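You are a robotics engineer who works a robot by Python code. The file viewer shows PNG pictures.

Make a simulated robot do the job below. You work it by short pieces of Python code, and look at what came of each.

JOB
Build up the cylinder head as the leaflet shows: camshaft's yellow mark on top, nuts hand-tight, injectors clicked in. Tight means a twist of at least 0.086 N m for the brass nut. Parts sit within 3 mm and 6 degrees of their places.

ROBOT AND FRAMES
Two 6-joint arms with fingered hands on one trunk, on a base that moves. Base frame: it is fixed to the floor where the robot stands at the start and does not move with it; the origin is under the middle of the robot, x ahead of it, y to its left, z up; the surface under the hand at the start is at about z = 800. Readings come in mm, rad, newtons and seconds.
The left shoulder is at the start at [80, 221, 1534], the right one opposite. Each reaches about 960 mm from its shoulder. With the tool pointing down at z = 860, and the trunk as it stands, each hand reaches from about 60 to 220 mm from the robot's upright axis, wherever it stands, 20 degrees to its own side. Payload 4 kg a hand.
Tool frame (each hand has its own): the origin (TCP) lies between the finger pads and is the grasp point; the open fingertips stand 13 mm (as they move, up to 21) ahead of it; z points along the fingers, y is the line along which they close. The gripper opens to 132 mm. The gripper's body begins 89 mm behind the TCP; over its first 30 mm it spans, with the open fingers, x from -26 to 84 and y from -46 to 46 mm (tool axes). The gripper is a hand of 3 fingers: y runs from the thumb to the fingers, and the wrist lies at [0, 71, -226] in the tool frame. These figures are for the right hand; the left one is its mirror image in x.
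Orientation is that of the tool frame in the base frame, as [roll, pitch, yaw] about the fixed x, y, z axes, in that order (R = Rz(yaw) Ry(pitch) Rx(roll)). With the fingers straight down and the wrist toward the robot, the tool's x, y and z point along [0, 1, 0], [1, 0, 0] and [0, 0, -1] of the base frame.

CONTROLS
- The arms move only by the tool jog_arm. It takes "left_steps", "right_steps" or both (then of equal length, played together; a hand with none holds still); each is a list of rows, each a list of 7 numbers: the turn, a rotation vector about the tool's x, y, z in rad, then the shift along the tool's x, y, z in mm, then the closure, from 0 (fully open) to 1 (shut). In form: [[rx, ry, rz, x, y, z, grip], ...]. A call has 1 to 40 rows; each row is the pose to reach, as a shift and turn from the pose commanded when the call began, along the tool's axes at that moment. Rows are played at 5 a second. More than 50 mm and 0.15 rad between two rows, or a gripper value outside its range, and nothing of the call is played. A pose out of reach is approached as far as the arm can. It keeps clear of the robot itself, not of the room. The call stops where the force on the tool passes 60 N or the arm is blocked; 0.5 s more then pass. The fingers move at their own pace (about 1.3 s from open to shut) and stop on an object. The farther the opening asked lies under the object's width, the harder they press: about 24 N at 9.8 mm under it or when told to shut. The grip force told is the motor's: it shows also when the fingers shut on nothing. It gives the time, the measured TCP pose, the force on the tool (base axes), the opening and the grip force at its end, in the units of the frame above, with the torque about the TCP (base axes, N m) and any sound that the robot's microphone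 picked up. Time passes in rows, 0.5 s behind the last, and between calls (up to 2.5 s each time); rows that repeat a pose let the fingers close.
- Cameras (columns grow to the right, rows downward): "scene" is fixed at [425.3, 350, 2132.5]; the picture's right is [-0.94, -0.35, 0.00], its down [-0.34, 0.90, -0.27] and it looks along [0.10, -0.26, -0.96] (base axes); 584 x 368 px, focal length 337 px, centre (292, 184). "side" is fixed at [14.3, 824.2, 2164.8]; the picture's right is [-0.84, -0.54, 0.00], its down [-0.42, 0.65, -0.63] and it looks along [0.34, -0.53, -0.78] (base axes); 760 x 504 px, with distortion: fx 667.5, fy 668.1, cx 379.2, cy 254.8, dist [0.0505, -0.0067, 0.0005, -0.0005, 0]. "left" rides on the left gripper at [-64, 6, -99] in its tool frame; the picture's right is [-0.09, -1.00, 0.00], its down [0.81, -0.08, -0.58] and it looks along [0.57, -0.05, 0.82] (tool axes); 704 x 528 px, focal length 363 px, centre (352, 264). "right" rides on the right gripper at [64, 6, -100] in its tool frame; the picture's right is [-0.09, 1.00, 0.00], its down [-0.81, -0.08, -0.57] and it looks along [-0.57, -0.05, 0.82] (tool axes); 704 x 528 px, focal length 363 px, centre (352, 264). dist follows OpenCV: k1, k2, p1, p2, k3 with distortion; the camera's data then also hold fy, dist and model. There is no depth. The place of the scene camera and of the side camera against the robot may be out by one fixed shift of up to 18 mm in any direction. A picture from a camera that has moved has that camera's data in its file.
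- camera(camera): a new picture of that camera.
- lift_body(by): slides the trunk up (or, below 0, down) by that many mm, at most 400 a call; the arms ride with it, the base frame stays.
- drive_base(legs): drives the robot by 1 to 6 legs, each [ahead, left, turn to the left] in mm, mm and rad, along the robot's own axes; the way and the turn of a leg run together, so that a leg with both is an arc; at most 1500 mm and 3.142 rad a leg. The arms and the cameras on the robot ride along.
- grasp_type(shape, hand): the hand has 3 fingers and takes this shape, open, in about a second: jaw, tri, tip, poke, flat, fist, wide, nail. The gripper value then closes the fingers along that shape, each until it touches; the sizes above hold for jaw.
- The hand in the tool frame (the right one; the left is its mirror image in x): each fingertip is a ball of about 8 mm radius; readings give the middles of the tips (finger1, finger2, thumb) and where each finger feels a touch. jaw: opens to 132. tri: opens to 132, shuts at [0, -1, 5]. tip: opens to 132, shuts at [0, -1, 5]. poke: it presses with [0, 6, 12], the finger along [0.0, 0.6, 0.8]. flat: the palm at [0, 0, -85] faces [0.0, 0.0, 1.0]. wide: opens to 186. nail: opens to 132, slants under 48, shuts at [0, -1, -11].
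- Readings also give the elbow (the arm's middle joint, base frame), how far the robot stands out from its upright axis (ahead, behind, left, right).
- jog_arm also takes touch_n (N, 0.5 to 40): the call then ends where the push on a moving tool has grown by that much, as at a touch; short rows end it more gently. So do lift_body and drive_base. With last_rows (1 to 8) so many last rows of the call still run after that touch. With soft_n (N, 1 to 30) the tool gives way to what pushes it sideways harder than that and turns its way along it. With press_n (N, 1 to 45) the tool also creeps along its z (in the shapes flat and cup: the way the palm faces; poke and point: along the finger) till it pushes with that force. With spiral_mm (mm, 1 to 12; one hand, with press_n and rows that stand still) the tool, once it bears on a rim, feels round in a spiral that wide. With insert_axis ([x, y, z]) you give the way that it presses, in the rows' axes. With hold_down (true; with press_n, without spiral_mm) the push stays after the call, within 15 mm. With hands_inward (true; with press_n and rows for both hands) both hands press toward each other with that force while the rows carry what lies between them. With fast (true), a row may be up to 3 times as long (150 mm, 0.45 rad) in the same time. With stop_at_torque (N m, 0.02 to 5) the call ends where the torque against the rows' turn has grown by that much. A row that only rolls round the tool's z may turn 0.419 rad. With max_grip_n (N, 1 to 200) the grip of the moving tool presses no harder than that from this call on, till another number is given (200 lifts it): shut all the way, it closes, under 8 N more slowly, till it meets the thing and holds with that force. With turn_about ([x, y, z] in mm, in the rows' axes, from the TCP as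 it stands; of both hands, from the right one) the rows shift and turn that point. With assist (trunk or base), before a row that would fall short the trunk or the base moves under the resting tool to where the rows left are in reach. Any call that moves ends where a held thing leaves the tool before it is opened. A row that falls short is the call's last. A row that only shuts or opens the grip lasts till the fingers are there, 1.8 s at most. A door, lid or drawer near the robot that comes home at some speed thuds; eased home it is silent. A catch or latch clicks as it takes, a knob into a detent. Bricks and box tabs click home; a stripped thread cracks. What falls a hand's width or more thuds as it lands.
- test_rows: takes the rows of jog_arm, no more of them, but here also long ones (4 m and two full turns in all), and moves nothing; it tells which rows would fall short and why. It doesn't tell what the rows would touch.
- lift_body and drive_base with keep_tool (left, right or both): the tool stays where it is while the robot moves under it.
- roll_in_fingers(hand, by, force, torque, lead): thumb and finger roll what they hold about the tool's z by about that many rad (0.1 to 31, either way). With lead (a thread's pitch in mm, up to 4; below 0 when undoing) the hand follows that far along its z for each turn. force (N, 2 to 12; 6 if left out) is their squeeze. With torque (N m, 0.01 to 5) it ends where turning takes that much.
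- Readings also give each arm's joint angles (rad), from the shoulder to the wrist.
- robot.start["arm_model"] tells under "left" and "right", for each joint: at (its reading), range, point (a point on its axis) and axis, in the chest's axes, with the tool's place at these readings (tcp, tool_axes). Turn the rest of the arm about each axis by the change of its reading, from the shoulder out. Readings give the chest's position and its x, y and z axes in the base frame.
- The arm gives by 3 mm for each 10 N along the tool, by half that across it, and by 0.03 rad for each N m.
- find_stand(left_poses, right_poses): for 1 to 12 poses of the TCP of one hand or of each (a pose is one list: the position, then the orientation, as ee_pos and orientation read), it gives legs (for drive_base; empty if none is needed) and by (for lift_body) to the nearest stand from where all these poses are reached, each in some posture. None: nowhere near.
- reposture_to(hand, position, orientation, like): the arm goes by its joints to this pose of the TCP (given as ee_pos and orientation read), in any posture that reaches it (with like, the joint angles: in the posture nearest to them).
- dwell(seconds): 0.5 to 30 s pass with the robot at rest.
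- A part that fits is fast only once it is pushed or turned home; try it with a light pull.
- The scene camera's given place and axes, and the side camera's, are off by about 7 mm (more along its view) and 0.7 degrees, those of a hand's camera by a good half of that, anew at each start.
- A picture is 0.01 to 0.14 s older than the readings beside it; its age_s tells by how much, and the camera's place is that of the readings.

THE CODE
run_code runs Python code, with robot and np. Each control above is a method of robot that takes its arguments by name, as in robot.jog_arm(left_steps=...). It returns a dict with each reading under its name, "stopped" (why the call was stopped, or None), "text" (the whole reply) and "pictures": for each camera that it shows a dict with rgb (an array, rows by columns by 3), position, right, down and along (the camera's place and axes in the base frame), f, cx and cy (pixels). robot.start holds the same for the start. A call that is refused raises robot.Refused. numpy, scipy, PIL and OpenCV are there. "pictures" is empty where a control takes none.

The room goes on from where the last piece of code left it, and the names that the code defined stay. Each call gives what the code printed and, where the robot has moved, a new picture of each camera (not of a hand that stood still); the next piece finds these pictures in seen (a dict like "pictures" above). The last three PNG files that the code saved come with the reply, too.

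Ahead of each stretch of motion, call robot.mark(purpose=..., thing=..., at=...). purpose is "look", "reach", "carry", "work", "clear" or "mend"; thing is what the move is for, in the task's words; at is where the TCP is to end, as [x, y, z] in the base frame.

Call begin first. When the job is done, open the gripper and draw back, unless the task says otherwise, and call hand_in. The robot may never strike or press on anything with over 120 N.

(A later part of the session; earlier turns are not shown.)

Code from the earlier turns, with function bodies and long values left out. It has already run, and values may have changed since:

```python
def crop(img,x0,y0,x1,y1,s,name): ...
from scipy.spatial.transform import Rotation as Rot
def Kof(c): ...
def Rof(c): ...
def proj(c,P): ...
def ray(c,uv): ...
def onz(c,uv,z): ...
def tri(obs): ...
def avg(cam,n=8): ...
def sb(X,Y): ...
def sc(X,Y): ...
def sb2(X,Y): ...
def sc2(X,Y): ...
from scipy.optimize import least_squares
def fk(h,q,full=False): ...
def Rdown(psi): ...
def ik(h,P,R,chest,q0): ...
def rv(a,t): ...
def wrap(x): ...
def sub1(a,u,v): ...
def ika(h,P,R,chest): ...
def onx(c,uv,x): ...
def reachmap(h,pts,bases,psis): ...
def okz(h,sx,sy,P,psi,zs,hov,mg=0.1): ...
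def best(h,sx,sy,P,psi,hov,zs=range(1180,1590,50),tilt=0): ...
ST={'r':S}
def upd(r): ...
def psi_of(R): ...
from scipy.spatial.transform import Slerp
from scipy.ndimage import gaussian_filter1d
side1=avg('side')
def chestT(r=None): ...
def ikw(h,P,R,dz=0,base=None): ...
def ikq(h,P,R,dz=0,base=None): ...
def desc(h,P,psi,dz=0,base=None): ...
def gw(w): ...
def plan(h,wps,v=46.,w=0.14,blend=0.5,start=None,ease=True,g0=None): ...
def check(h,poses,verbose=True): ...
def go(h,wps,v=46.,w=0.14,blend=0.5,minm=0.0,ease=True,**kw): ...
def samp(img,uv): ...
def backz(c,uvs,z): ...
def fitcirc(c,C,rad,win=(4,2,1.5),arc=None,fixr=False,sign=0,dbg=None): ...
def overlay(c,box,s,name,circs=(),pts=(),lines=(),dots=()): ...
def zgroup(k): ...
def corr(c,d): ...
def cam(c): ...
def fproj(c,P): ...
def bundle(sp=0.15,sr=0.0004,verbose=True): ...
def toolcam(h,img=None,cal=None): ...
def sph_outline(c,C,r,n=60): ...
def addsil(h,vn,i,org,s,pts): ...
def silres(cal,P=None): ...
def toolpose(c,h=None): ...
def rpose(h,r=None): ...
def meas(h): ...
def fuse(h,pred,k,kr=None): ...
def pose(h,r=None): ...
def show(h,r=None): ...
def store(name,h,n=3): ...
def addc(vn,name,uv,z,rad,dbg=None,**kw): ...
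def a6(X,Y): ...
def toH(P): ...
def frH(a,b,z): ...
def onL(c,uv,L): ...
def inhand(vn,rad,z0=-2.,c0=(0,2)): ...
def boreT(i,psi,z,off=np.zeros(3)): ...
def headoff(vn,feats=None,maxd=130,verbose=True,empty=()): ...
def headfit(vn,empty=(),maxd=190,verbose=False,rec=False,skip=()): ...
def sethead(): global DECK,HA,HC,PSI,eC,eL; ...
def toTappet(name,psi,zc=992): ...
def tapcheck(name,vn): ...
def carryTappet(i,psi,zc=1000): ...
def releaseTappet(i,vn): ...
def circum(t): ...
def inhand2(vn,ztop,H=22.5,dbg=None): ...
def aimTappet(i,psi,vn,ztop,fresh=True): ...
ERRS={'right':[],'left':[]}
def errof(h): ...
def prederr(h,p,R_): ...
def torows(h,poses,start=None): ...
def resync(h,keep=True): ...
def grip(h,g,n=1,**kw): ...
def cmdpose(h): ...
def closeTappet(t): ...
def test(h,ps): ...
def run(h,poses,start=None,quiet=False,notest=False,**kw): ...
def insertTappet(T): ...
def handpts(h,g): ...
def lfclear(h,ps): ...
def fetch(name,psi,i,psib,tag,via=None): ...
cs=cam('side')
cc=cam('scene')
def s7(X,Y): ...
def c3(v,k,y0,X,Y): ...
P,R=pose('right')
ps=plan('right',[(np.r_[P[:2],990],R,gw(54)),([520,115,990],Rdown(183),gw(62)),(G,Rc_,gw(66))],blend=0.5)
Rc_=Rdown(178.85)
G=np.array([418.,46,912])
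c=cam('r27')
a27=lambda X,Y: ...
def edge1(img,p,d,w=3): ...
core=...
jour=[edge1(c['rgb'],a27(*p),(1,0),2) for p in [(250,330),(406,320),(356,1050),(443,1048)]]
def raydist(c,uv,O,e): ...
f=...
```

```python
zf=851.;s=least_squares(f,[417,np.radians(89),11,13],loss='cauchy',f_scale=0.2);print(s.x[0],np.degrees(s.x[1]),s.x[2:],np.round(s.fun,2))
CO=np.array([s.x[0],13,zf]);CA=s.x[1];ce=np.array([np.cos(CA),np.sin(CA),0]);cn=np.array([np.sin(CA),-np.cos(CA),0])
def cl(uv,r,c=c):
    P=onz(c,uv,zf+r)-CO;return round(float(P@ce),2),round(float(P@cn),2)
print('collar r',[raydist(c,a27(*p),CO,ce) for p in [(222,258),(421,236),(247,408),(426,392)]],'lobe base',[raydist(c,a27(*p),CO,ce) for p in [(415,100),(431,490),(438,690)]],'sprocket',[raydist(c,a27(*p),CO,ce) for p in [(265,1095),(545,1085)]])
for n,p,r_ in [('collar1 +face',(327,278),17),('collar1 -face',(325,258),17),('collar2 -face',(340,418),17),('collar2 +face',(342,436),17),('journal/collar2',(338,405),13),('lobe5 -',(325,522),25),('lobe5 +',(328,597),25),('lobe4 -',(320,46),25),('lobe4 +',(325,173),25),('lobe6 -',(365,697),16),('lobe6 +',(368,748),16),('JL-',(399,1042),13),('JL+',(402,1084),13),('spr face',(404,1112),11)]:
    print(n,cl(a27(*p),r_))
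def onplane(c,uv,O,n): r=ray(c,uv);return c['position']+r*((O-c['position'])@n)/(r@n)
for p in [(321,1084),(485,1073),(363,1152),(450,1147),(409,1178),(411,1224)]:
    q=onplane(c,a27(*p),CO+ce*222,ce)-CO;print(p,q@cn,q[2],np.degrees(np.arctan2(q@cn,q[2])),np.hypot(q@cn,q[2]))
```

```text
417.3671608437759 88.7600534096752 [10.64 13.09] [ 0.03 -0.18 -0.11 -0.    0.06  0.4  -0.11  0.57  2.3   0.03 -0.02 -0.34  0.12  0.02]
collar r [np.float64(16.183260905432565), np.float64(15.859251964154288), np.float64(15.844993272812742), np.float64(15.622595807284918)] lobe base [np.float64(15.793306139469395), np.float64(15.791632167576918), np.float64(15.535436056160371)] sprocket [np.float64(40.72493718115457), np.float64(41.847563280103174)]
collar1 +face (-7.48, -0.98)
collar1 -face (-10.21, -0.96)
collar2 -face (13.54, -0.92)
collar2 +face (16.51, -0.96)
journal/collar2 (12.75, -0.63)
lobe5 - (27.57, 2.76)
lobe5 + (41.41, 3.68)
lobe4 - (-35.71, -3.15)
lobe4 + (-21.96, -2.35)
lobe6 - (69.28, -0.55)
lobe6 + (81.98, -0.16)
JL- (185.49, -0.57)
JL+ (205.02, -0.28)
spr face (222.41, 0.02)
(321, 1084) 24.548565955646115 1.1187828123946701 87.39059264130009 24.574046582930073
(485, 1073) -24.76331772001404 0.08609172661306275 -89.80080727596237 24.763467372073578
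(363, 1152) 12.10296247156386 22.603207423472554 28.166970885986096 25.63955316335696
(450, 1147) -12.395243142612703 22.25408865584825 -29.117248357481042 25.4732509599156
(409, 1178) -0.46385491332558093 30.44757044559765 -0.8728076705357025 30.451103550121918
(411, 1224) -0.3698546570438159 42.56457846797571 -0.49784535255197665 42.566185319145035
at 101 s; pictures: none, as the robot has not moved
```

```python
CO=CO+ce*2.9
Rg=Rdown(np.degrees(CA)+90);G=CO+ce*32-Rg@[0,0.5,0]+[0,0,-1.5]
robot.mark(purpose='reach',thing='camshaft',at=G.tolist())
r=go('right',[(G+[0,0,25],Rg,gw(60)),(G,Rg,gw(56))],v=28,blend=0.3);print(G)
c=store('r28','right')
def camlines(O,e,roll=0):
    n=np.cross(e,[0,0,1.]);n/=np.linalg.norm(n);up=np.cross(n,e);th=np.linspace(-np.pi/2,np.pi/2,25);L=[]
    for l,r_ in [(-13.5,16),(-10.5,16),(10.5,16),(13.5,16),(65.3,16),(78.7,16),(182.5,13),(202,13)]:
        L.append(O+e*l+r_*(np.outer(np.sin(th),n)+np.outer(np.cos(th),up)))
    th=np.linspace(0,2*np.pi,50);L.append(O+e*219.5+41.5*(np.outer(np.sin(th),n)+np.outer(np.cos(th),up)))
    for a in (-90,-30,30,90):
        a=np.radians(a+roll);L.append(O+e*219.5+25*(np.sin(a)*n+np.cos(a)*up)+6*(np.outer(np.sin(th),n)+np.outer(np.cos(th),up)))
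    return L
overlay(cam('r28'),(220,0,500,528),2.6,'a.png',lines=camlines(CO,ce));
```

```text
4 rows; min margin 0.38 j5 at row 0; elbow min 1043; max joint step 0.05
right t 102.4 stop: None P [415.89  48.2  849.68] psi 178.68 z [-0.0003, 0.0005] inn [-2.73  1.05  0.58] F [-0.7, -0.1, -0.1] T [0.0, -0.01, 0.01] w 55.6 gf 0.1
   tips [[12.6, 35.3, 5.5], [-12.1, 35.4, 5.7], [0.0, -35.9, 3.8]] chest z 1419.1 {}
[418.62  47.88 849.5 ]
at 102 s; pictures: scene, right, side, a.png
```

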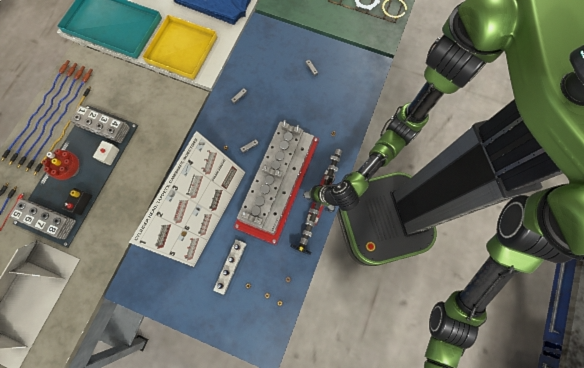

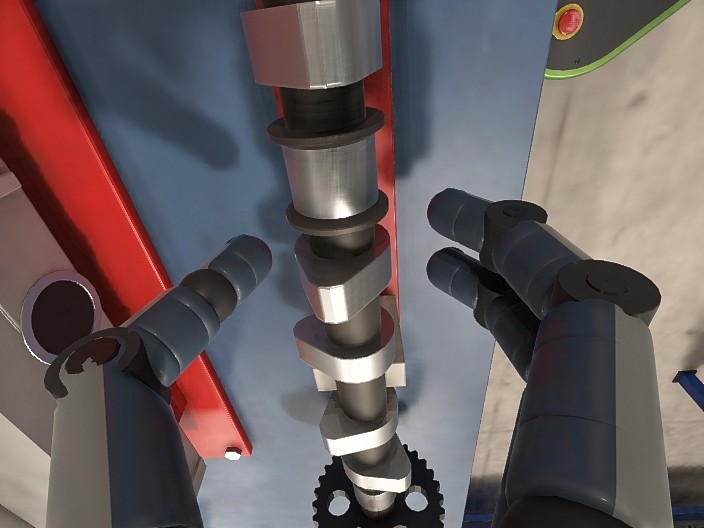

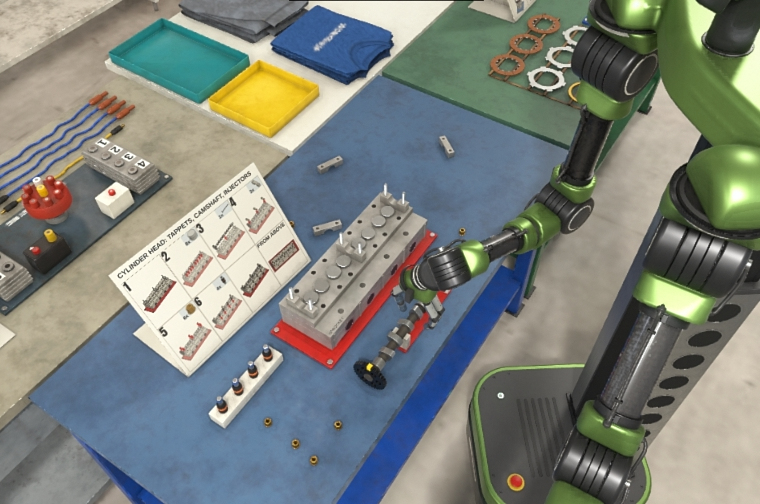

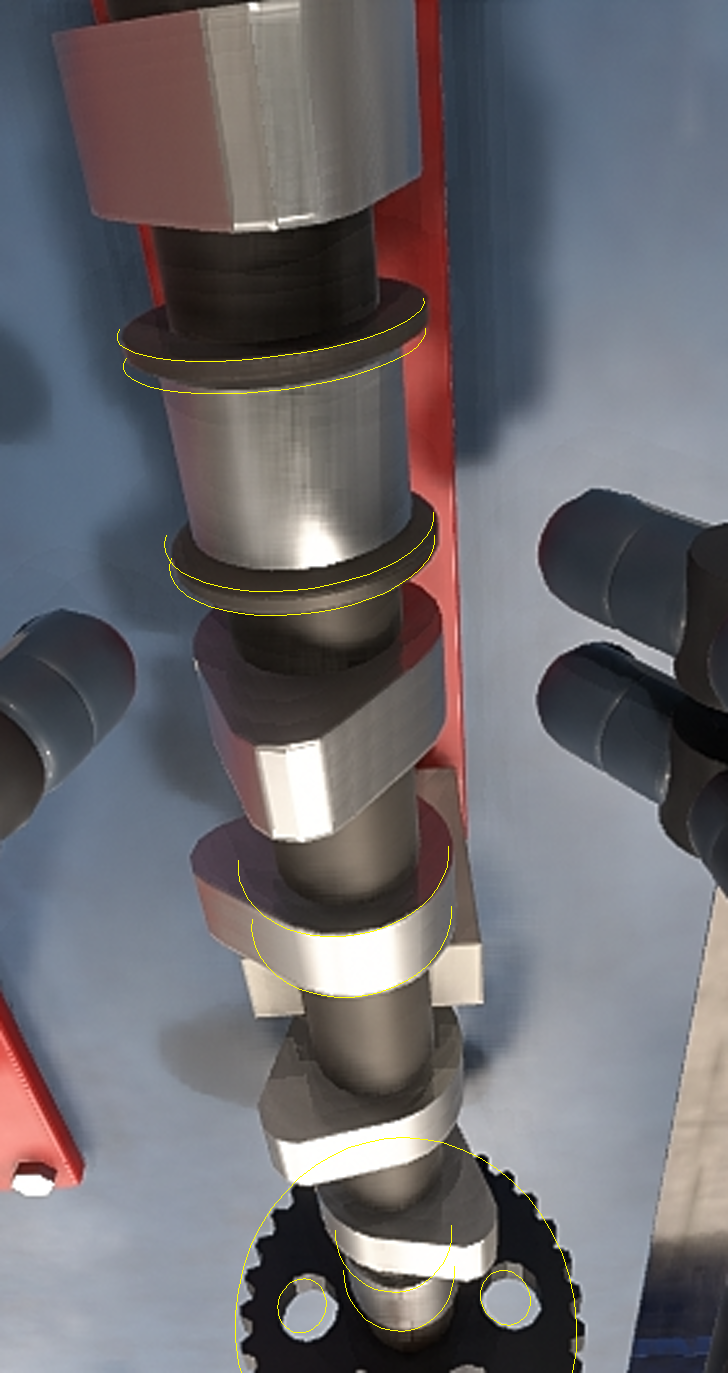

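```python
P,R=pose('right');G2=P+[2.2,-0.4,0]
r=run('right',[(G2,R,gw(50)),(G2,R,1.0)],max_grip_n=200)
c=store('r29','right')
overlay(cam('r29'),(220,0,500,528),2.6,'a.png',lines=camlines(CO,ce));
```

```text
right t 104.5 stop: None P [418.44  47.76 849.62] psi 178.65 z [-0.0006, 0.001] inn [ 2.23 -0.26 -0.35] F [1.9, 0.8, 0.0] T [0.0, 0.02, -0.05] w 25.8 gf 17.0
   tips [[12.5, 17.6, 5.3], [-11.8, 18.4, 4.1], [-0.5, -18.8, 3.0]] chest z 1419.1 {'right_touch': [[10.3, 16.0, 4.2], [-9.2, 15.9, 2.8], [-0.6, -13.1, 1.9]]}
at 105 s; pictures: scene, right, side, a.png
```

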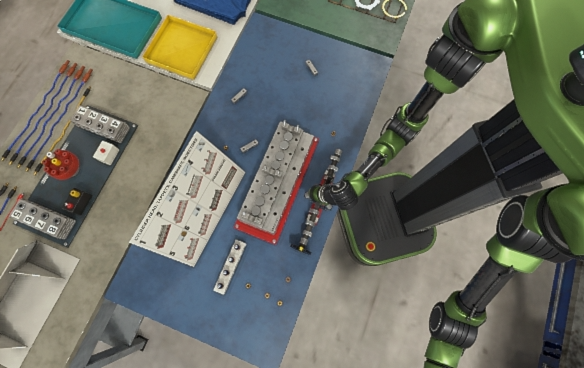

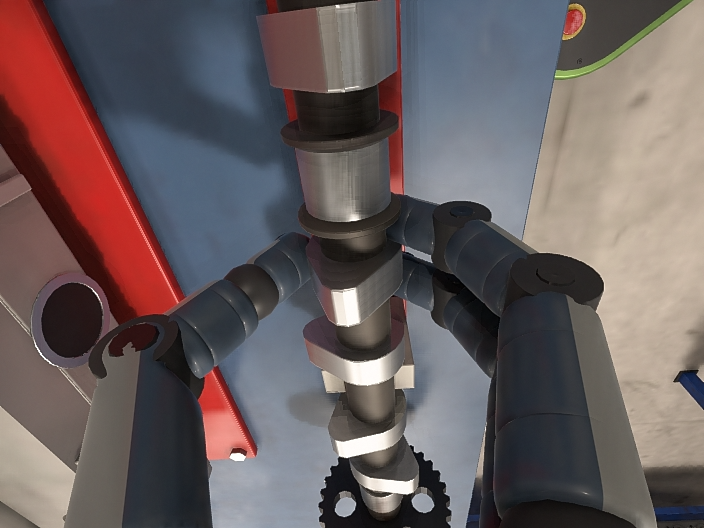

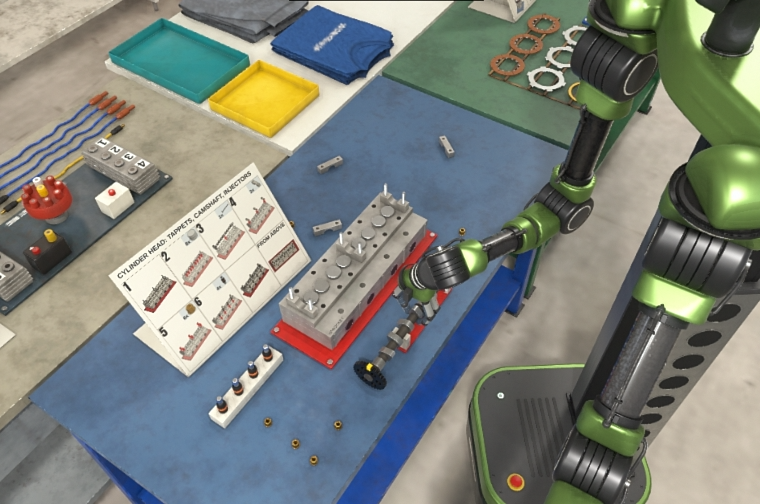

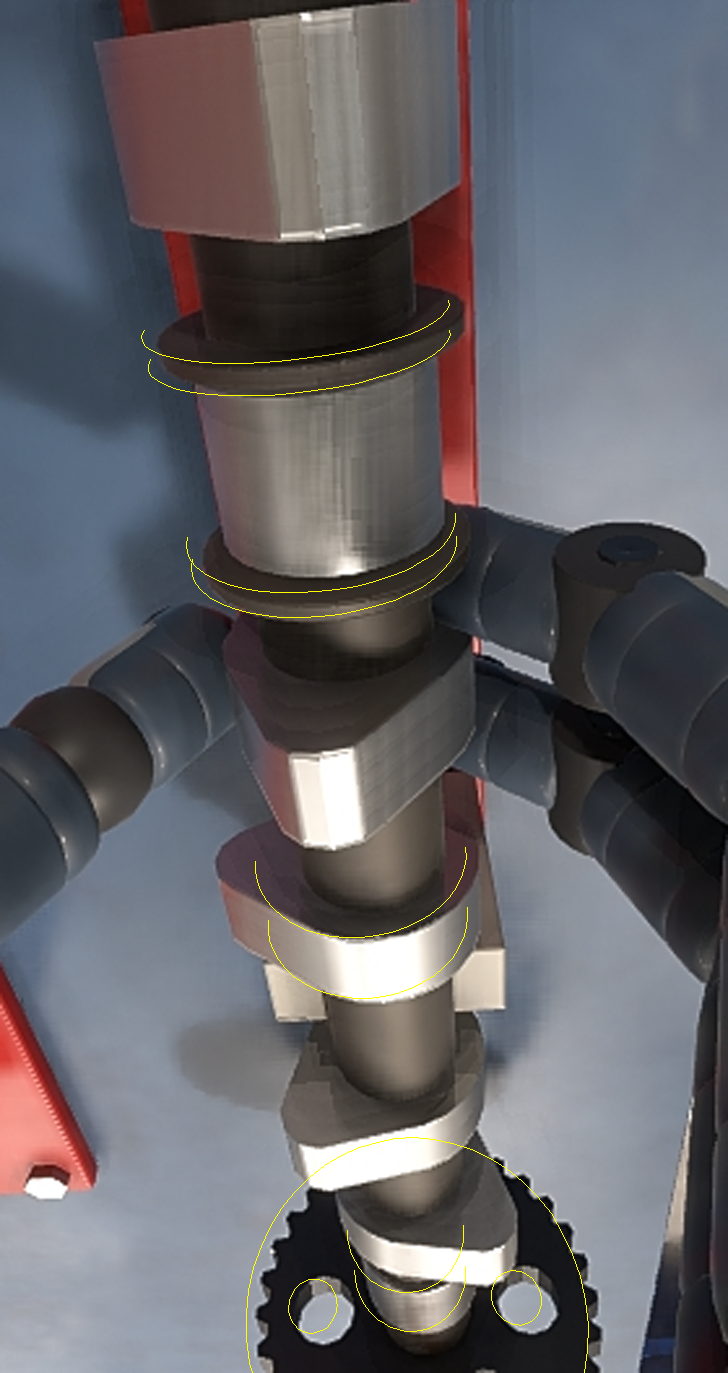

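```python
P,R=pose('right');robot.mark(purpose='carry',thing='camshaft',at=frH(0,32,23).tolist())
r=run('right',[(P+[0,0,z],R,1.0) for z in (1.5,4,8,12)])
c=store('r30','right')
overlay(cam('r30'),(220,0,500,528),2.6,'a.png',lines=camlines(CO+pose('right')[0]-P,ce));
```

```text
right t 106.0 stop: None P [418.45  47.9  861.21] psi 178.61 z [-0.0006, 0.001] inn [ 0.05  0.75 -2.28] F [0.5, -0.7, -18.9] T [-0.02, -0.05, -0.03] w 22.2 gf 24.0
   tips [[11.5, 18.7, 6.6], [-11.8, 17.6, 5.4], [-0.5, -18.8, 3.0]] chest z 1417.5 {'right_touch': [[10.1, 15.4, 5.3], [-10.3, 15.9, 4.5], [0.4, -13.7, 2.9]]}
at 106 s; pictures: scene, right, side, a.png
```

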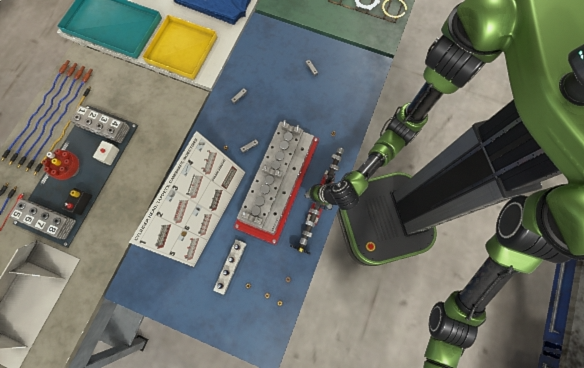

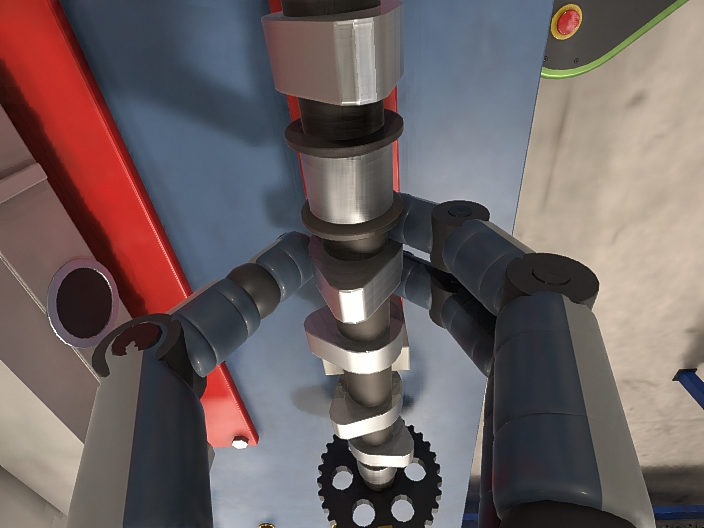

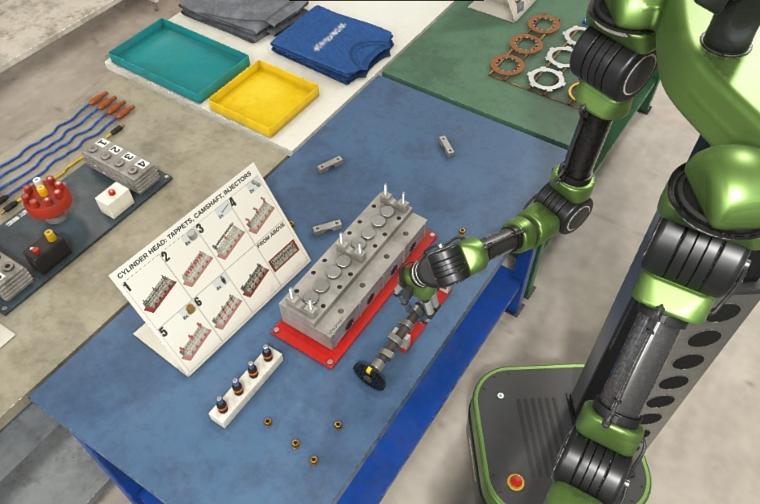

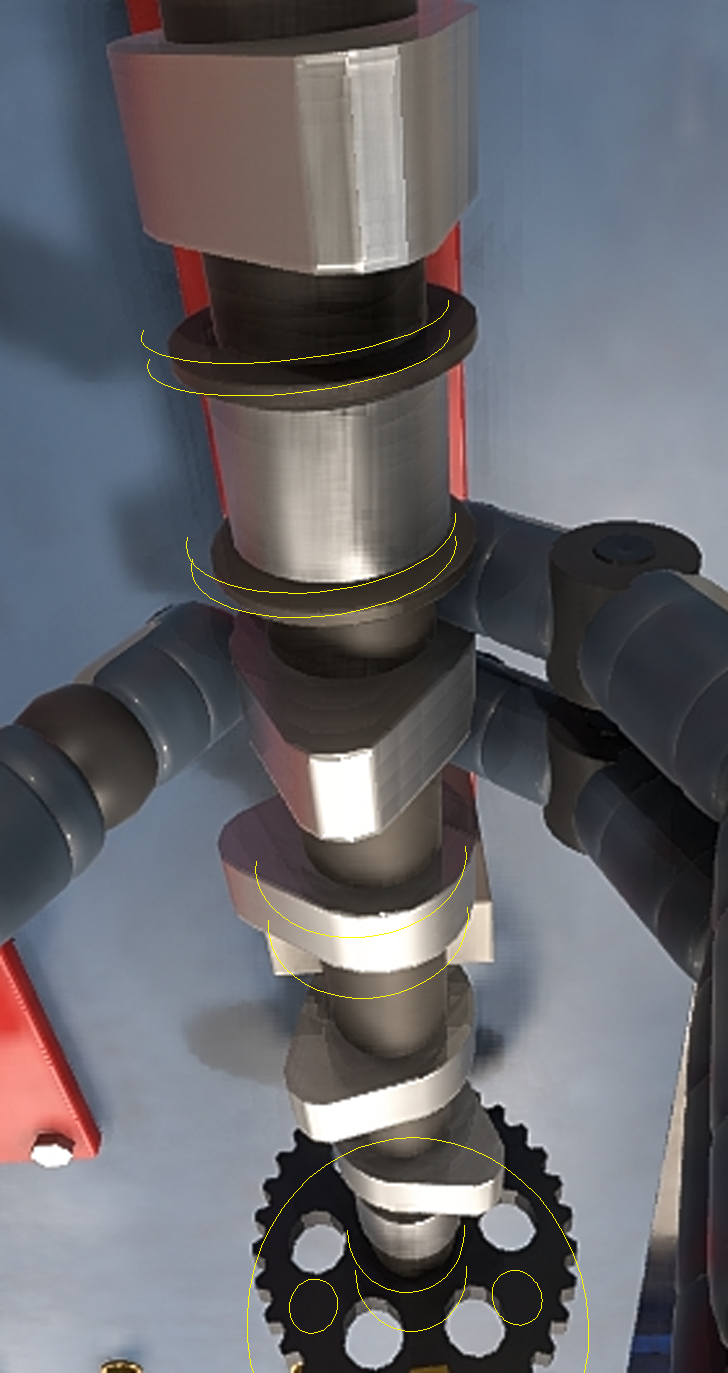

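```python
def mkbase(bx,by,th,cz):
    Rb=rv([0,0,1],th);return (np.array([bx,by,cz])+Rb@[4.5,0,0],Rb)
def wpm(h,base,y,psi=178.8):
    m=(9,0)
    for x,z in ((418,850),(430,930),(490,995),(623,995),(623,926)):
        s=ikq(h,[x,y,z],Rdown(psi),0,base)
        if s is None: return (-1,0)
        m=min(m,(round(float(s[1]),2),s[2]))
    return m
res=[]
for th in (0,0.15,0.3):
  for bx in (-20,20,55):
    for by in (30,60,90,120):
      for cz in (1420,1500,1580):
        b=mkbase(bx,by,th,cz);a=wpm('right',b,-18);l=wpm('left',b,154)
        res.append((min(a[0],l[0]),th,bx,by,cz,a,l))
for x in sorted(res,reverse=True)[:14]: print(x)
print([x for x in sorted(res,reverse=True) if x[4]==1420][:4]);print([x for x in sorted(res,reverse=True) if x[4]==1500][:4])
```

```text
(0.2, 0, 55, 90, 1580, (0.2, 6), (0.25, 6))
(0.18, 0.3, 55, 60, 1580, (0.23, 6), (0.18, 6))
(0.18, 0.15, 55, 90, 1580, (0.18, 6), (0.25, 6))
(0.18, 0.15, 55, 60, 1580, (0.26, 6), (0.18, 6))
(0.18, 0, 55, 60, 1580, (0.27, 6), (0.18, 6))
(0.18, 0, 20, 90, 1580, (0.18, 6), (0.23, 6))
(0.17, 0.3, 20, 60, 1580, (0.2, 6), (0.17, 6))
(0.17, 0.3, -20, 60, 1580, (0.18, 6), (0.17, 6))
(0.17, 0.15, 20, 60, 1580, (0.23, 6), (0.17, 6))
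(0.17, 0, -20, 90, 1580, (0.17, 6), (0.22, 6))
(0.16, 0.15, 20, 90, 1580, (0.16, 6), (0.24, 6))
(0.16, 0.15, -20, 60, 1580, (0.21, 6), (0.16, 6))
(0.16, 0, 20, 60, 1580, (0.25, 6), (0.16, 6))
(0.15, 0, 55, 90, 1500, (0.15, 6), (0.19, 6))
[(0.1, 0, 55, 90, 1420, (0.1, 6), (0.14, 6)), (0.09, 0.3, 55, 60, 1420, (0.12, 3), (0.09, 6)), (0.09, 0.3, 20, 60, 1420, (0.1, 6), (0.09, 6)), (0.09, 0.15, 55, 90, 1420, (0.09, 6), (0.15, 6))]
[(0.15, 0, 55, 90, 1500, (0.15, 6), (0.19, 6)), (0.13, 0.3, 55, 60, 1500, (0.17, 6), (0.13, 6)), (0.13, 0.15, 55, 90, 1500, (0.13, 6), (0.2, 6)), (0.13, 0.15, 55, 60, 1500, (0.2, 6), (0.13, 6))]
at 106 s; pictures: none, as the robot has not moved
```

```python
cs=cam('side');crop(side1['rgb'],480,200,600,340,7,'b.png')
P,R=pose('right');robot.mark(purpose='mend',thing='camshaft',at=(P-[0,0,11.5]).tolist())
R4=rv(ce,np.radians(4.2))@R
r=run('right',[(P+[0,0,-1],rv(ce,np.radians(2))@R,1.0),(P+[0,0,-3],R4,1.0),(P+[0,0,-7],R4,1.0),(P+[0,0,-11],R4,1.0)])
c=store('r31','right')
overlay(cam('r31'),(220,0,500,528),2.6,'a.png',lines=camlines(CO,ce));
```

```text
right t 107.3 stop: None P [418.94  47.76 850.41] psi 178.66 z [-0.0744, 0.0034] inn [ 2.31 -0.64  0.91] F [1.6, -1.2, -17.0] T [0.08, -0.03, 0.02] w 22.3 gf 23.5
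   tips [[12.3, 18.3, 5.8], [-11.8, 17.6, 5.4], [-0.5, -18.8, 3.0]] chest z 1417.6 {'right_touch': [[9.6, 15.8, 4.9], [-9.7, 15.2, 3.8], [0.2, -13.0, 3.3]]}
at 107 s; pictures: scene, right, side, b.png, a.png
```

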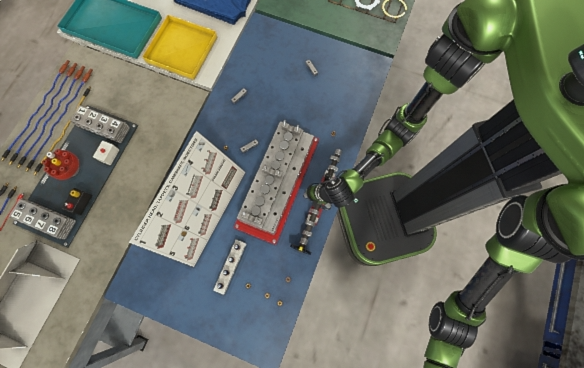

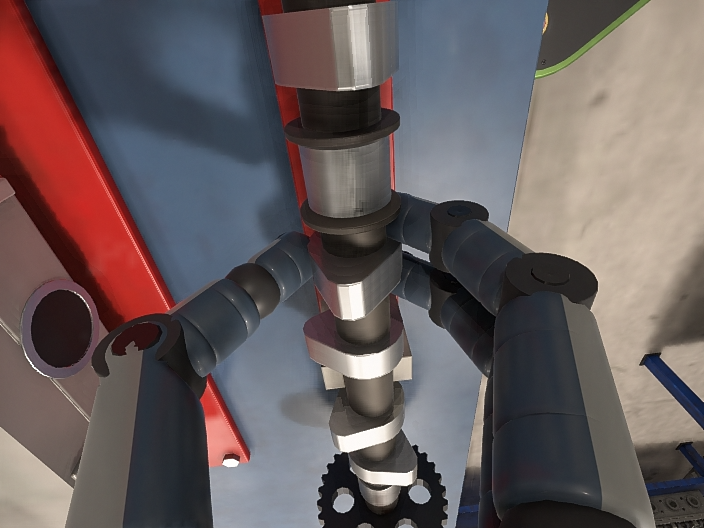

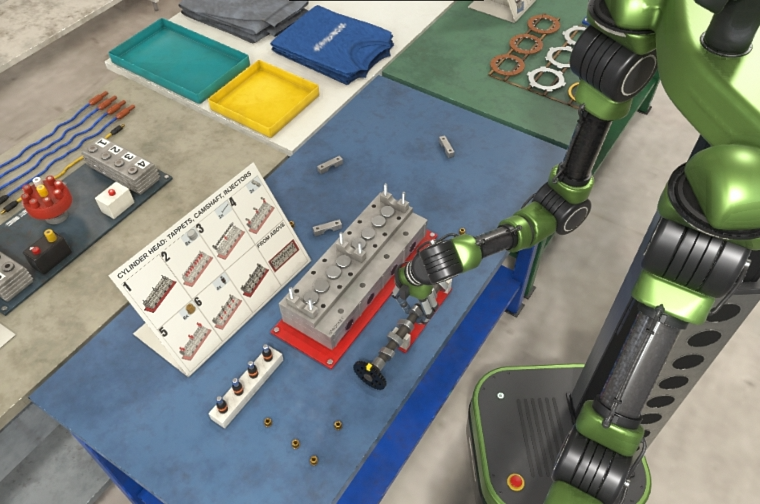

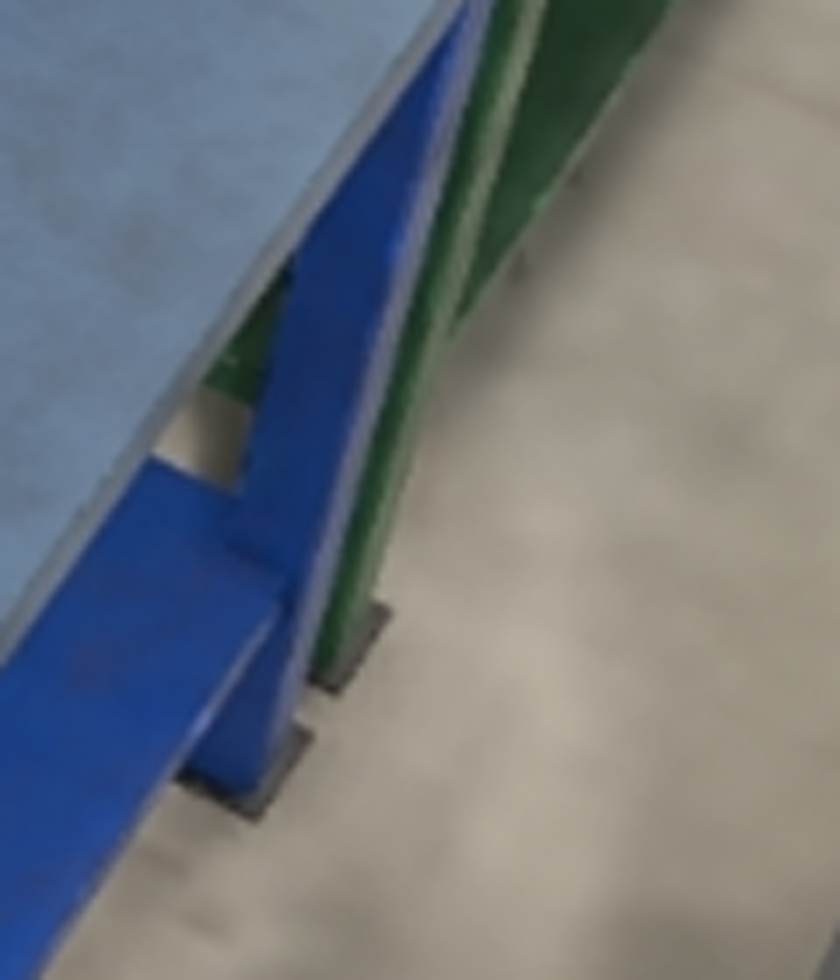

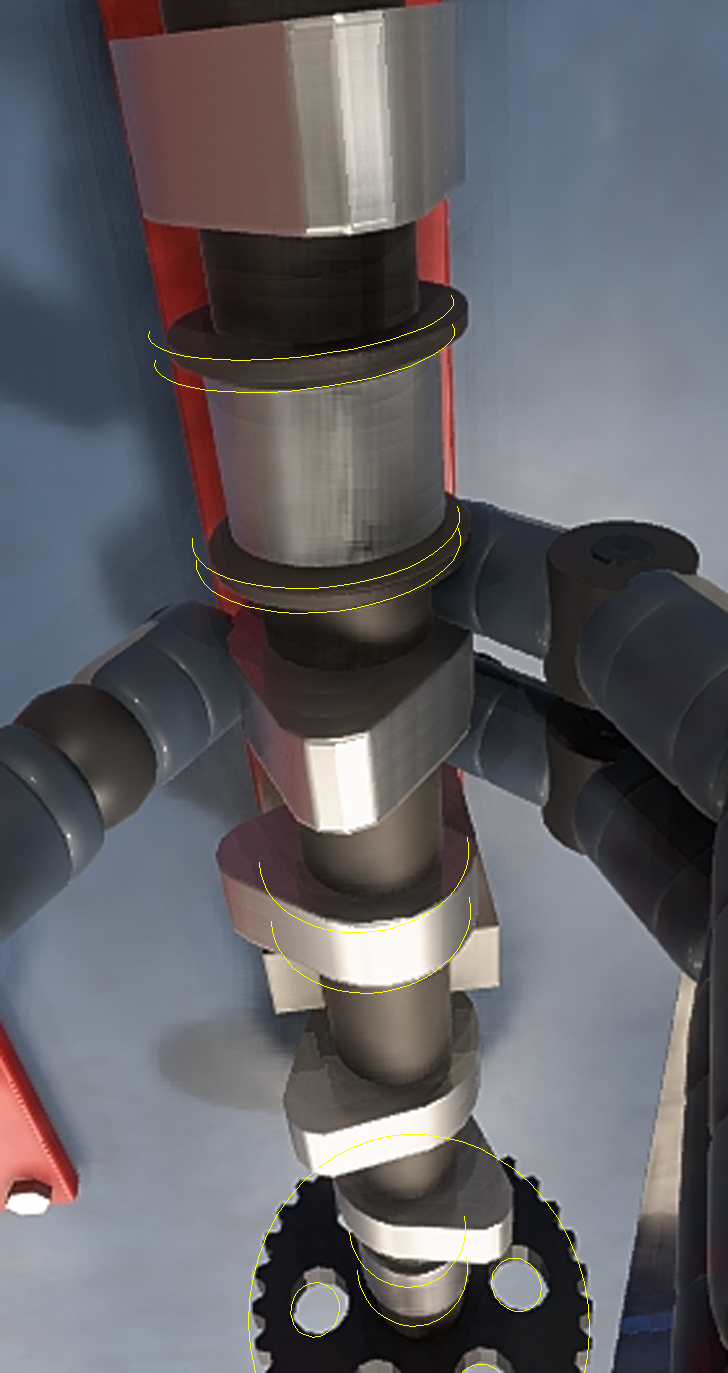

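```python
cs=cam('side');print('leg foot',onz(cs,(480+252/7,200+797/7),5));Lx=onz(cs,(480+252/7,200+797/7),5)
r_=ray(cs,(480+283/7,200+590/7));print('shelf',cs['position']+r_*(Lx[1]-cs['position'][1])/r_[1])
P,R=pose('right')
r=run('right',[(P+[0,0,-2],R,1.0),(P+[0,0,-3.8],R,1.0)])
```

```text
leg foot [ 351.56 -662.78    5.  ]
shelf [ 364.48 -662.78  187.85]
right t 108.0 stop: None P [419.2   47.79 851.61] psi 178.69 z [-0.0747, 0.0039] inn [1.61 0.21 5.  ] F [0.6, -1.6, -8.0] T [0.1, 0.01, 0.06] w 22.4 gf 24.6
   tips [[12.3, 18.3, 5.8], [-11.8, 17.6, 5.4], [-0.5, -18.8, 3.0]] chest z 1418.2 {'right_touch': [[10.6, 15.6, 5.0], [-10.1, 15.2, 3.7], [-0.1, -12.7, 2.7]]}
at 108 s; pictures: scene, side
```

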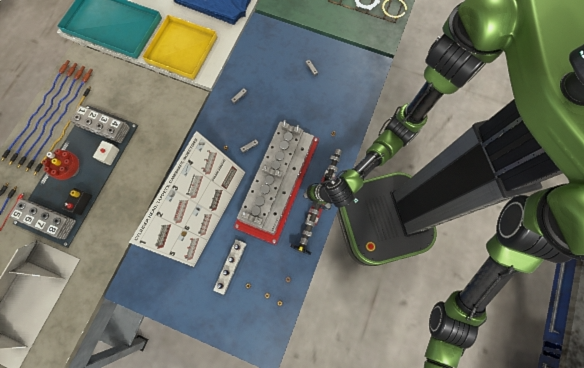

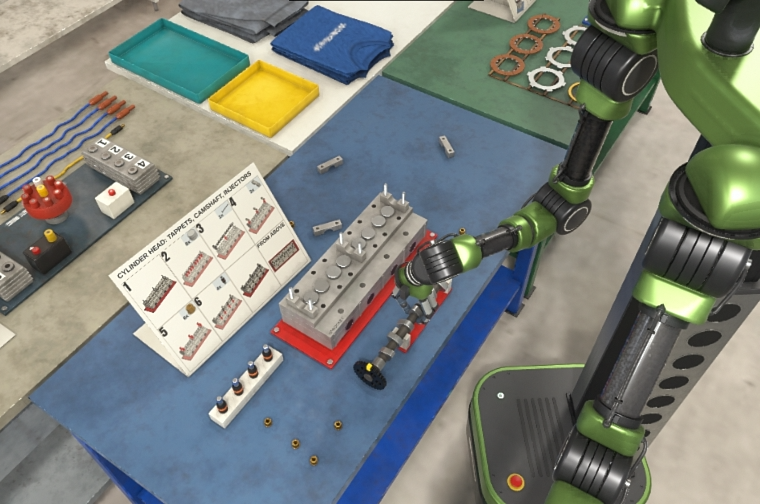

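```python
robot.mark(purpose='mend',thing='camshaft',at=(pose('right')[0]+[0,0,160]).tolist())
r=grip('right',gw(64))
c=store('r32','right');overlay(cam('r32'),(220,0,500,528),2.6,'a.png',lines=camlines(CO,ce))
def drive_to(x,y,th,**kw):
    x0,y0,t0=ST['r']['robot x, y, heading'];d=th-t0;D=np.array([x-x0,y-y0,0.])
    k=1 if abs(d)<1e-3 else (d/2)/np.sin(d/2)
    v=k*rv([0,0,1],-t0-d/2)@D
    r=upd(robot.drive_base(legs=[[float(v[0]),float(v[1]),float(d)]],**kw));print('drive',r['stopped'],r['robot x, y, heading'],r['chest position'],r['clock'])
    for h in('right','left'): ERRS[h].clear();resync(h,keep=False)
    return r
def lift(by,**kw):
    r=upd(robot.lift_body(by=float(by),**kw));print('lift',r['stopped'],r['chest position'],r['trunk travel left (down, up)'],r['clock'])
    for h in('right','left'): ERRS[h].clear();resync(h,keep=False)
    return r
lift(160)
robot.mark(purpose='reach',thing='camshaft',at=[416,-16,850])
drive_to(55,82,0.0)
show('right');show('left')
store('r33','right');store('l1','left');
```

```text
right t 110.3 stop: None P [419.33  47.83 851.7 ] psi 178.70 z [-0.075, 0.004] inn [0.92 0.21 0.56] F [0.6, -1.2, 0.0] T [0.0, 0.02, -0.02] w 64.2 gf 0.2
   tips [[12.4, 39.6, 5.0], [-12.3, 39.5, 4.9], [0.3, -40.7, 3.6]] chest z 1417.4 {'left_mean force': [0.01, 0.15, -0.06], 'right_mean force': [0.29, -0.4, -4.24]}
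lift None [22.6, -155.4, 1577.8] [-831.0, 9.0] 112.8
drive None [52.5, 79.8, 0.014] [57.2, 85.3, 1576.9] 115.3
right t 115.3 stop: None P [ 499.46   26.32 1012.05] psi 144.21 z [-0.0613, 0.0467] inn [1.73 0.94 0.77] F [0.1, 0.2, 0.9] T [-0.02, 0.0, -0.01] w 64.1 gf 0.0
   tips [[12.4, 39.6, 5.0], [-12.3, 39.5, 4.9], [0.3, -40.7, 3.6]] chest z 1576.9 {}
left t 115.3 stop: None P [ 379.92  793.25 1045.17] psi 0.49 z [-0.002, -0.0006] inn [ 3.21  2.25 -1.57] F [-0.8, 0.7, 0.4] T [-0.02, 0.0, -0.02] w 132.0 gf 0.0
   tips [[-12.2, 73.7, 4.8], [11.5, 74.4, 4.9], [0.1, -74.6, 4.3]] chest z 1576.9 {}
at 115 s; pictures: scene, right, left, side, a.png
```

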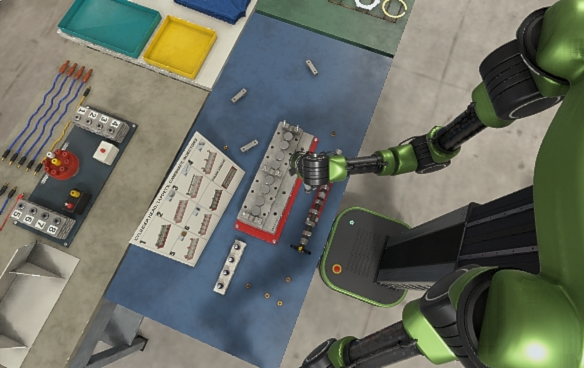

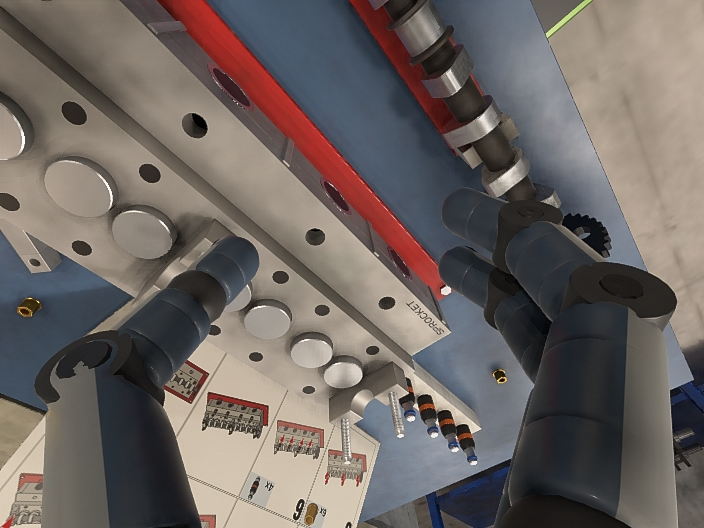

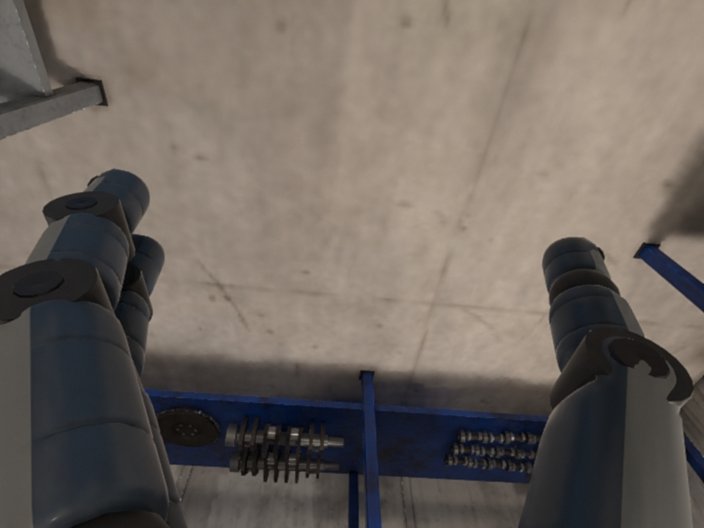

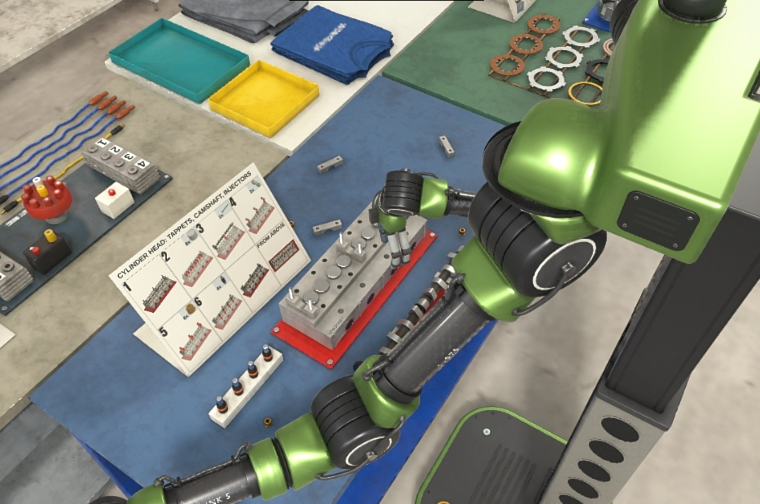

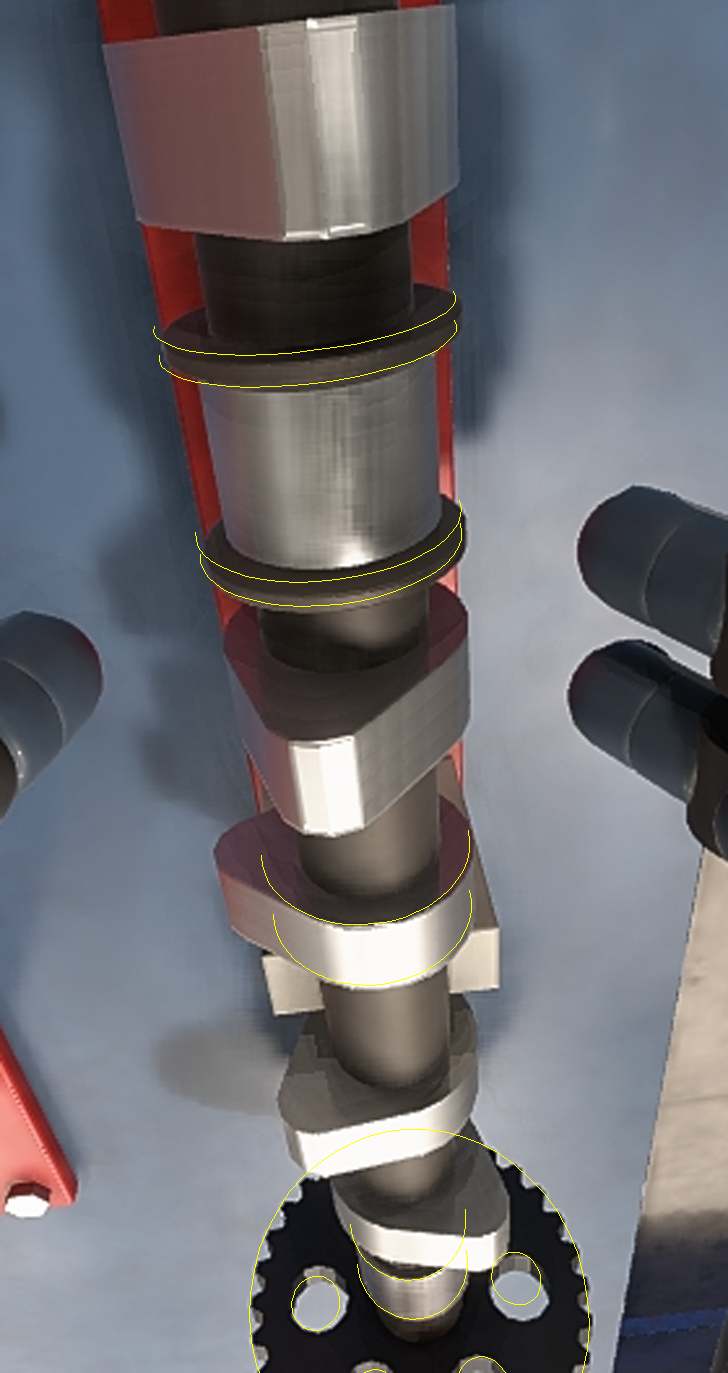

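```python
def sprocket_roll(vn,pts,O,e):
    c=cam(vn);n=np.cross(e,[0,0,1.]);n/=np.linalg.norm(n);up=np.cross(n,e)
    q=np.array([[(onplane(c,p,O+e*219.5,e)-O)@a for a in(n,up)] for p in pts]);d=q[0]-q[1]
    return -np.degrees(np.arctan2(d[1],d[0])),q.mean(0),np.linalg.norm(d)
for vn,pts in (('r27',[(321,1084),(485,1073)]),('r28',[(308,1305),(509,1297)]),('r29',[(326,1312),(527,1299)]),('r31',[(322,1298),(521,1279)]),('r32',[(320,1298),(523,1292)])):
    print(vn,sprocket_roll(vn,[a27(*p) for p in pts],CO,ce))
headfit('r33',maxd=250)
def resample(ps,N,start):
    if len(ps)==N: return ps
    A=[(start[0],start[1],ps[0][2])]+list(ps);t=np.linspace(0,len(ps),N+1)[1:];k=np.arange(len(A))
    sl=Slerp(k,Rot.from_matrix(np.array([a[1] for a in A])));Pp=np.array([a[0] for a in A]);Gg=[a[2] for a in A]
    return [(np.array([np.interp(x,k,Pp[:,i]) for i in range(3)]),sl(x).as_matrix(),float(np.interp(x,k,Gg))) for x in t]
def test2(pr,pl):
    t=robot.test_rows(right_steps=torows('right',pr),left_steps=torows('left',pl))['text'].split('\n')
    t=[x for x in t if 'fingertips' not in x]
    if 'every row' not in t[0]: print('   TEST:',[x[:300] for x in t])
    return 'every row' in t[0]
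Rg=Rdown(np.degrees(CA)+90)
for tilt in (5,2.5,0,-2.5,-5):
    Rt=rv(ce,np.radians(tilt))@Rg
    print(tilt,[[('%.2fj%d'%s[1:3] if s else 'X') for s in [ikq(h,[x,y,z],Rt) for x,z in ((418,850),(430,930),(490,995),(623,995),(623,926))]] for h,y in(('right',-18),('left',154))])
HR=CO-32*ce+[0,0,62];HL=CO+140*ce+[0,0,62];Rt=rv(ce,np.radians(3))@Rg
pl=plan('left',[([490,450,1010],Rdown(-90),gw(80)),(HL+[15,30,45],rv([0,0,1],0.2)@Rt,gw(70)),(HL,Rt,gw(70))],blend=0.8)
pr=plan('right',[(HR+[0,0,40],Rt,gw(68)),(HR,Rt,gw(68))],blend=0.6)
check('left',pl);check('right',pr)
pr2=resample(pr,len(pl),pose('right'));print(test2(pr2,pl))
def carry2(pr,pl,ds):
    return pr+[(pr[-1][0]+d,pr[-1][1],pr[-1][2]) for d in np.array(ds,float)],pl+[(pl[-1][0]+d,pl[-1][1],pl[-1][2]) for d in np.array(ds,float)]
print(test2(*carry2(pr2,pl,[[0,0,-62],[0,0,20],[70,0,82],[205,-4,82],[205,-4,14]])))
```

```text
r27 (np.float64(-1.1997147290633674), array([-0.1 ,  0.35]), np.float64(49.39868475778779))
r28 (np.float64(0.005993206435704964), array([-1.17, -0.03]), np.float64(49.372497236889544))
r29 (np.float64(-1.2584188369302105), array([-2.89,  1.  ]), np.float64(49.22886692263171))
r31 (np.float64(1.4140773939214915), array([-1.6 , -1.71]), np.float64(49.556282261436024))
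r32 (np.float64(4.827690195447859), array([-1.  ,  1.16]), np.float64(50.02882199807672))
   headfit [ 0.07 -0.38  0.21] yaw 0.03 deg ['h2b', 'h3a', 'h3b', 'h4a', 'h4b', 'h5a', 'h5b', 'h6a', 'h6b', 'i2', 'i3', 'i4'] rms 0.30 
5 [['0.56j6', '0.43j6', '0.28j6', '0.18j6', '0.22j6'], ['0.61j6', '0.48j6', '0.32j6', '0.20j6', '0.25j6']]
2.5 [['0.62j6', '0.47j6', '0.30j6', '0.19j6', '0.24j6'], ['0.67j6', '0.52j6', '0.34j6', '0.22j6', '0.27j6']]
0 [['0.69j6', '0.52j6', '0.33j6', '0.21j6', '0.27j6'], ['0.74j6', '0.57j6', '0.37j6', '0.23j6', '0.30j6']]
-2.5 [['0.76j6', '0.57j6', '0.36j6', '0.23j6', '0.29j6'], ['0.81j6', '0.62j6', '0.40j6', '0.25j6', '0.32j6']]
-5 [['0.82j1', '0.63j6', '0.39j6', '0.25j6', '0.32j6'], ['0.87j1', '0.67j6', '0.43j6', '0.27j6', '0.36j6']]
24 rows; min margin 0.02 j5 at row 0; elbow min 1200; max joint step 0.13
7 rows; min margin 0.51 j6 at row 5; elbow min 1201; max joint step 0.10
   TEST: ['left hand would fall short: row 24 (row 24: joint 5 at its end (1 is at the shoulder); short by 10.0 mm and 4.451 rad; another posture of the arm reaches the last pose; with assist the robot looks for a place from which the rows are in reach)']
False
   TEST: ['left hand would fall short: row 24 (row 24: joint 5 at its end (1 is at the shoulder); short by 10.0 mm and 4.451 rad; another posture of the arm reaches the last pose; with assist the robot looks for a place from which the rows are in reach)']
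False
at 115 s; pictures: scene, side
```

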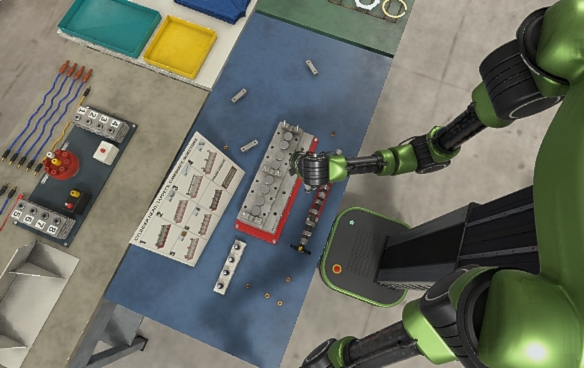

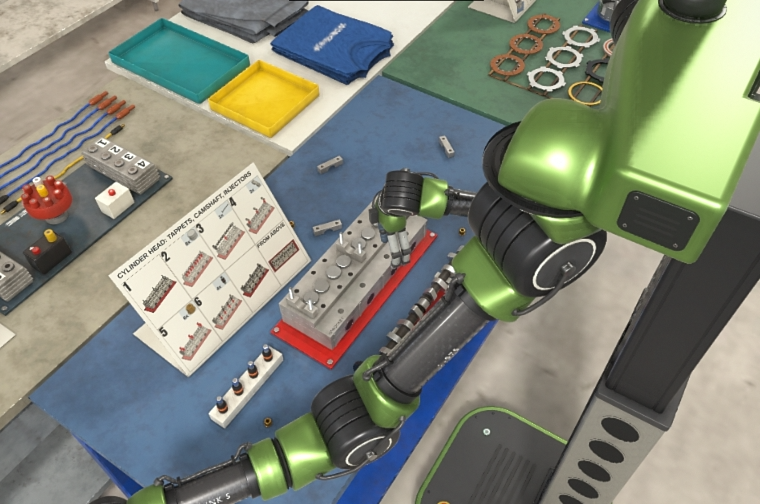

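```python
_torows=torows
def torows(h,poses,start=None):
    rows=_torows(h,poses);prev=np.zeros(3)
    for r in rows:
        v=np.array(r[:3]);n=np.linalg.norm(v)
        if n>1e-6:
            alt=v*(1-2*np.pi/n)
            if np.linalg.norm(alt-prev)<np.linalg.norm(v-prev): v=alt
        r[:3]=map(float,v);prev=v
    return rows
print(test2(pr2,pl))
print(test2(*carry2(pr2,pl,[[0,0,-62],[0,0,20],[70,0,82],[205,-4,82],[205,-4,14]])))
for p,r_,g in pl[::3]: print(p,'%.0f'%psi_of(r_),ikq('left',p,r_)[3])
```

```text
True
True
[ 385.69  775.27 1043.33] -4 [ 259.4   488.17 1271.68]
[ 414.53  685.33 1034.11] -28 [ 235.3   409.48 1228.85]
[ 443.37  595.39 1024.9 ] -52 [ 202.11  351.99 1208.89]
[ 472.17  505.47 1015.68] -75 [ 169.1   319.38 1201.57]
[ 483.36  420.03 1004.02] -99 [ 133.43  305.94 1199.52]
[467.59 341.47 988.63] -123 [  90.56  308.58 1201.8 ]
[451.39 263.01 973.19] -146 [  70.22  323.73 1205.  ]
[433.46 186.47 948.7 ] -170 [  72.44  337.33 1205.51]
at 115 s; pictures: scene, side
```

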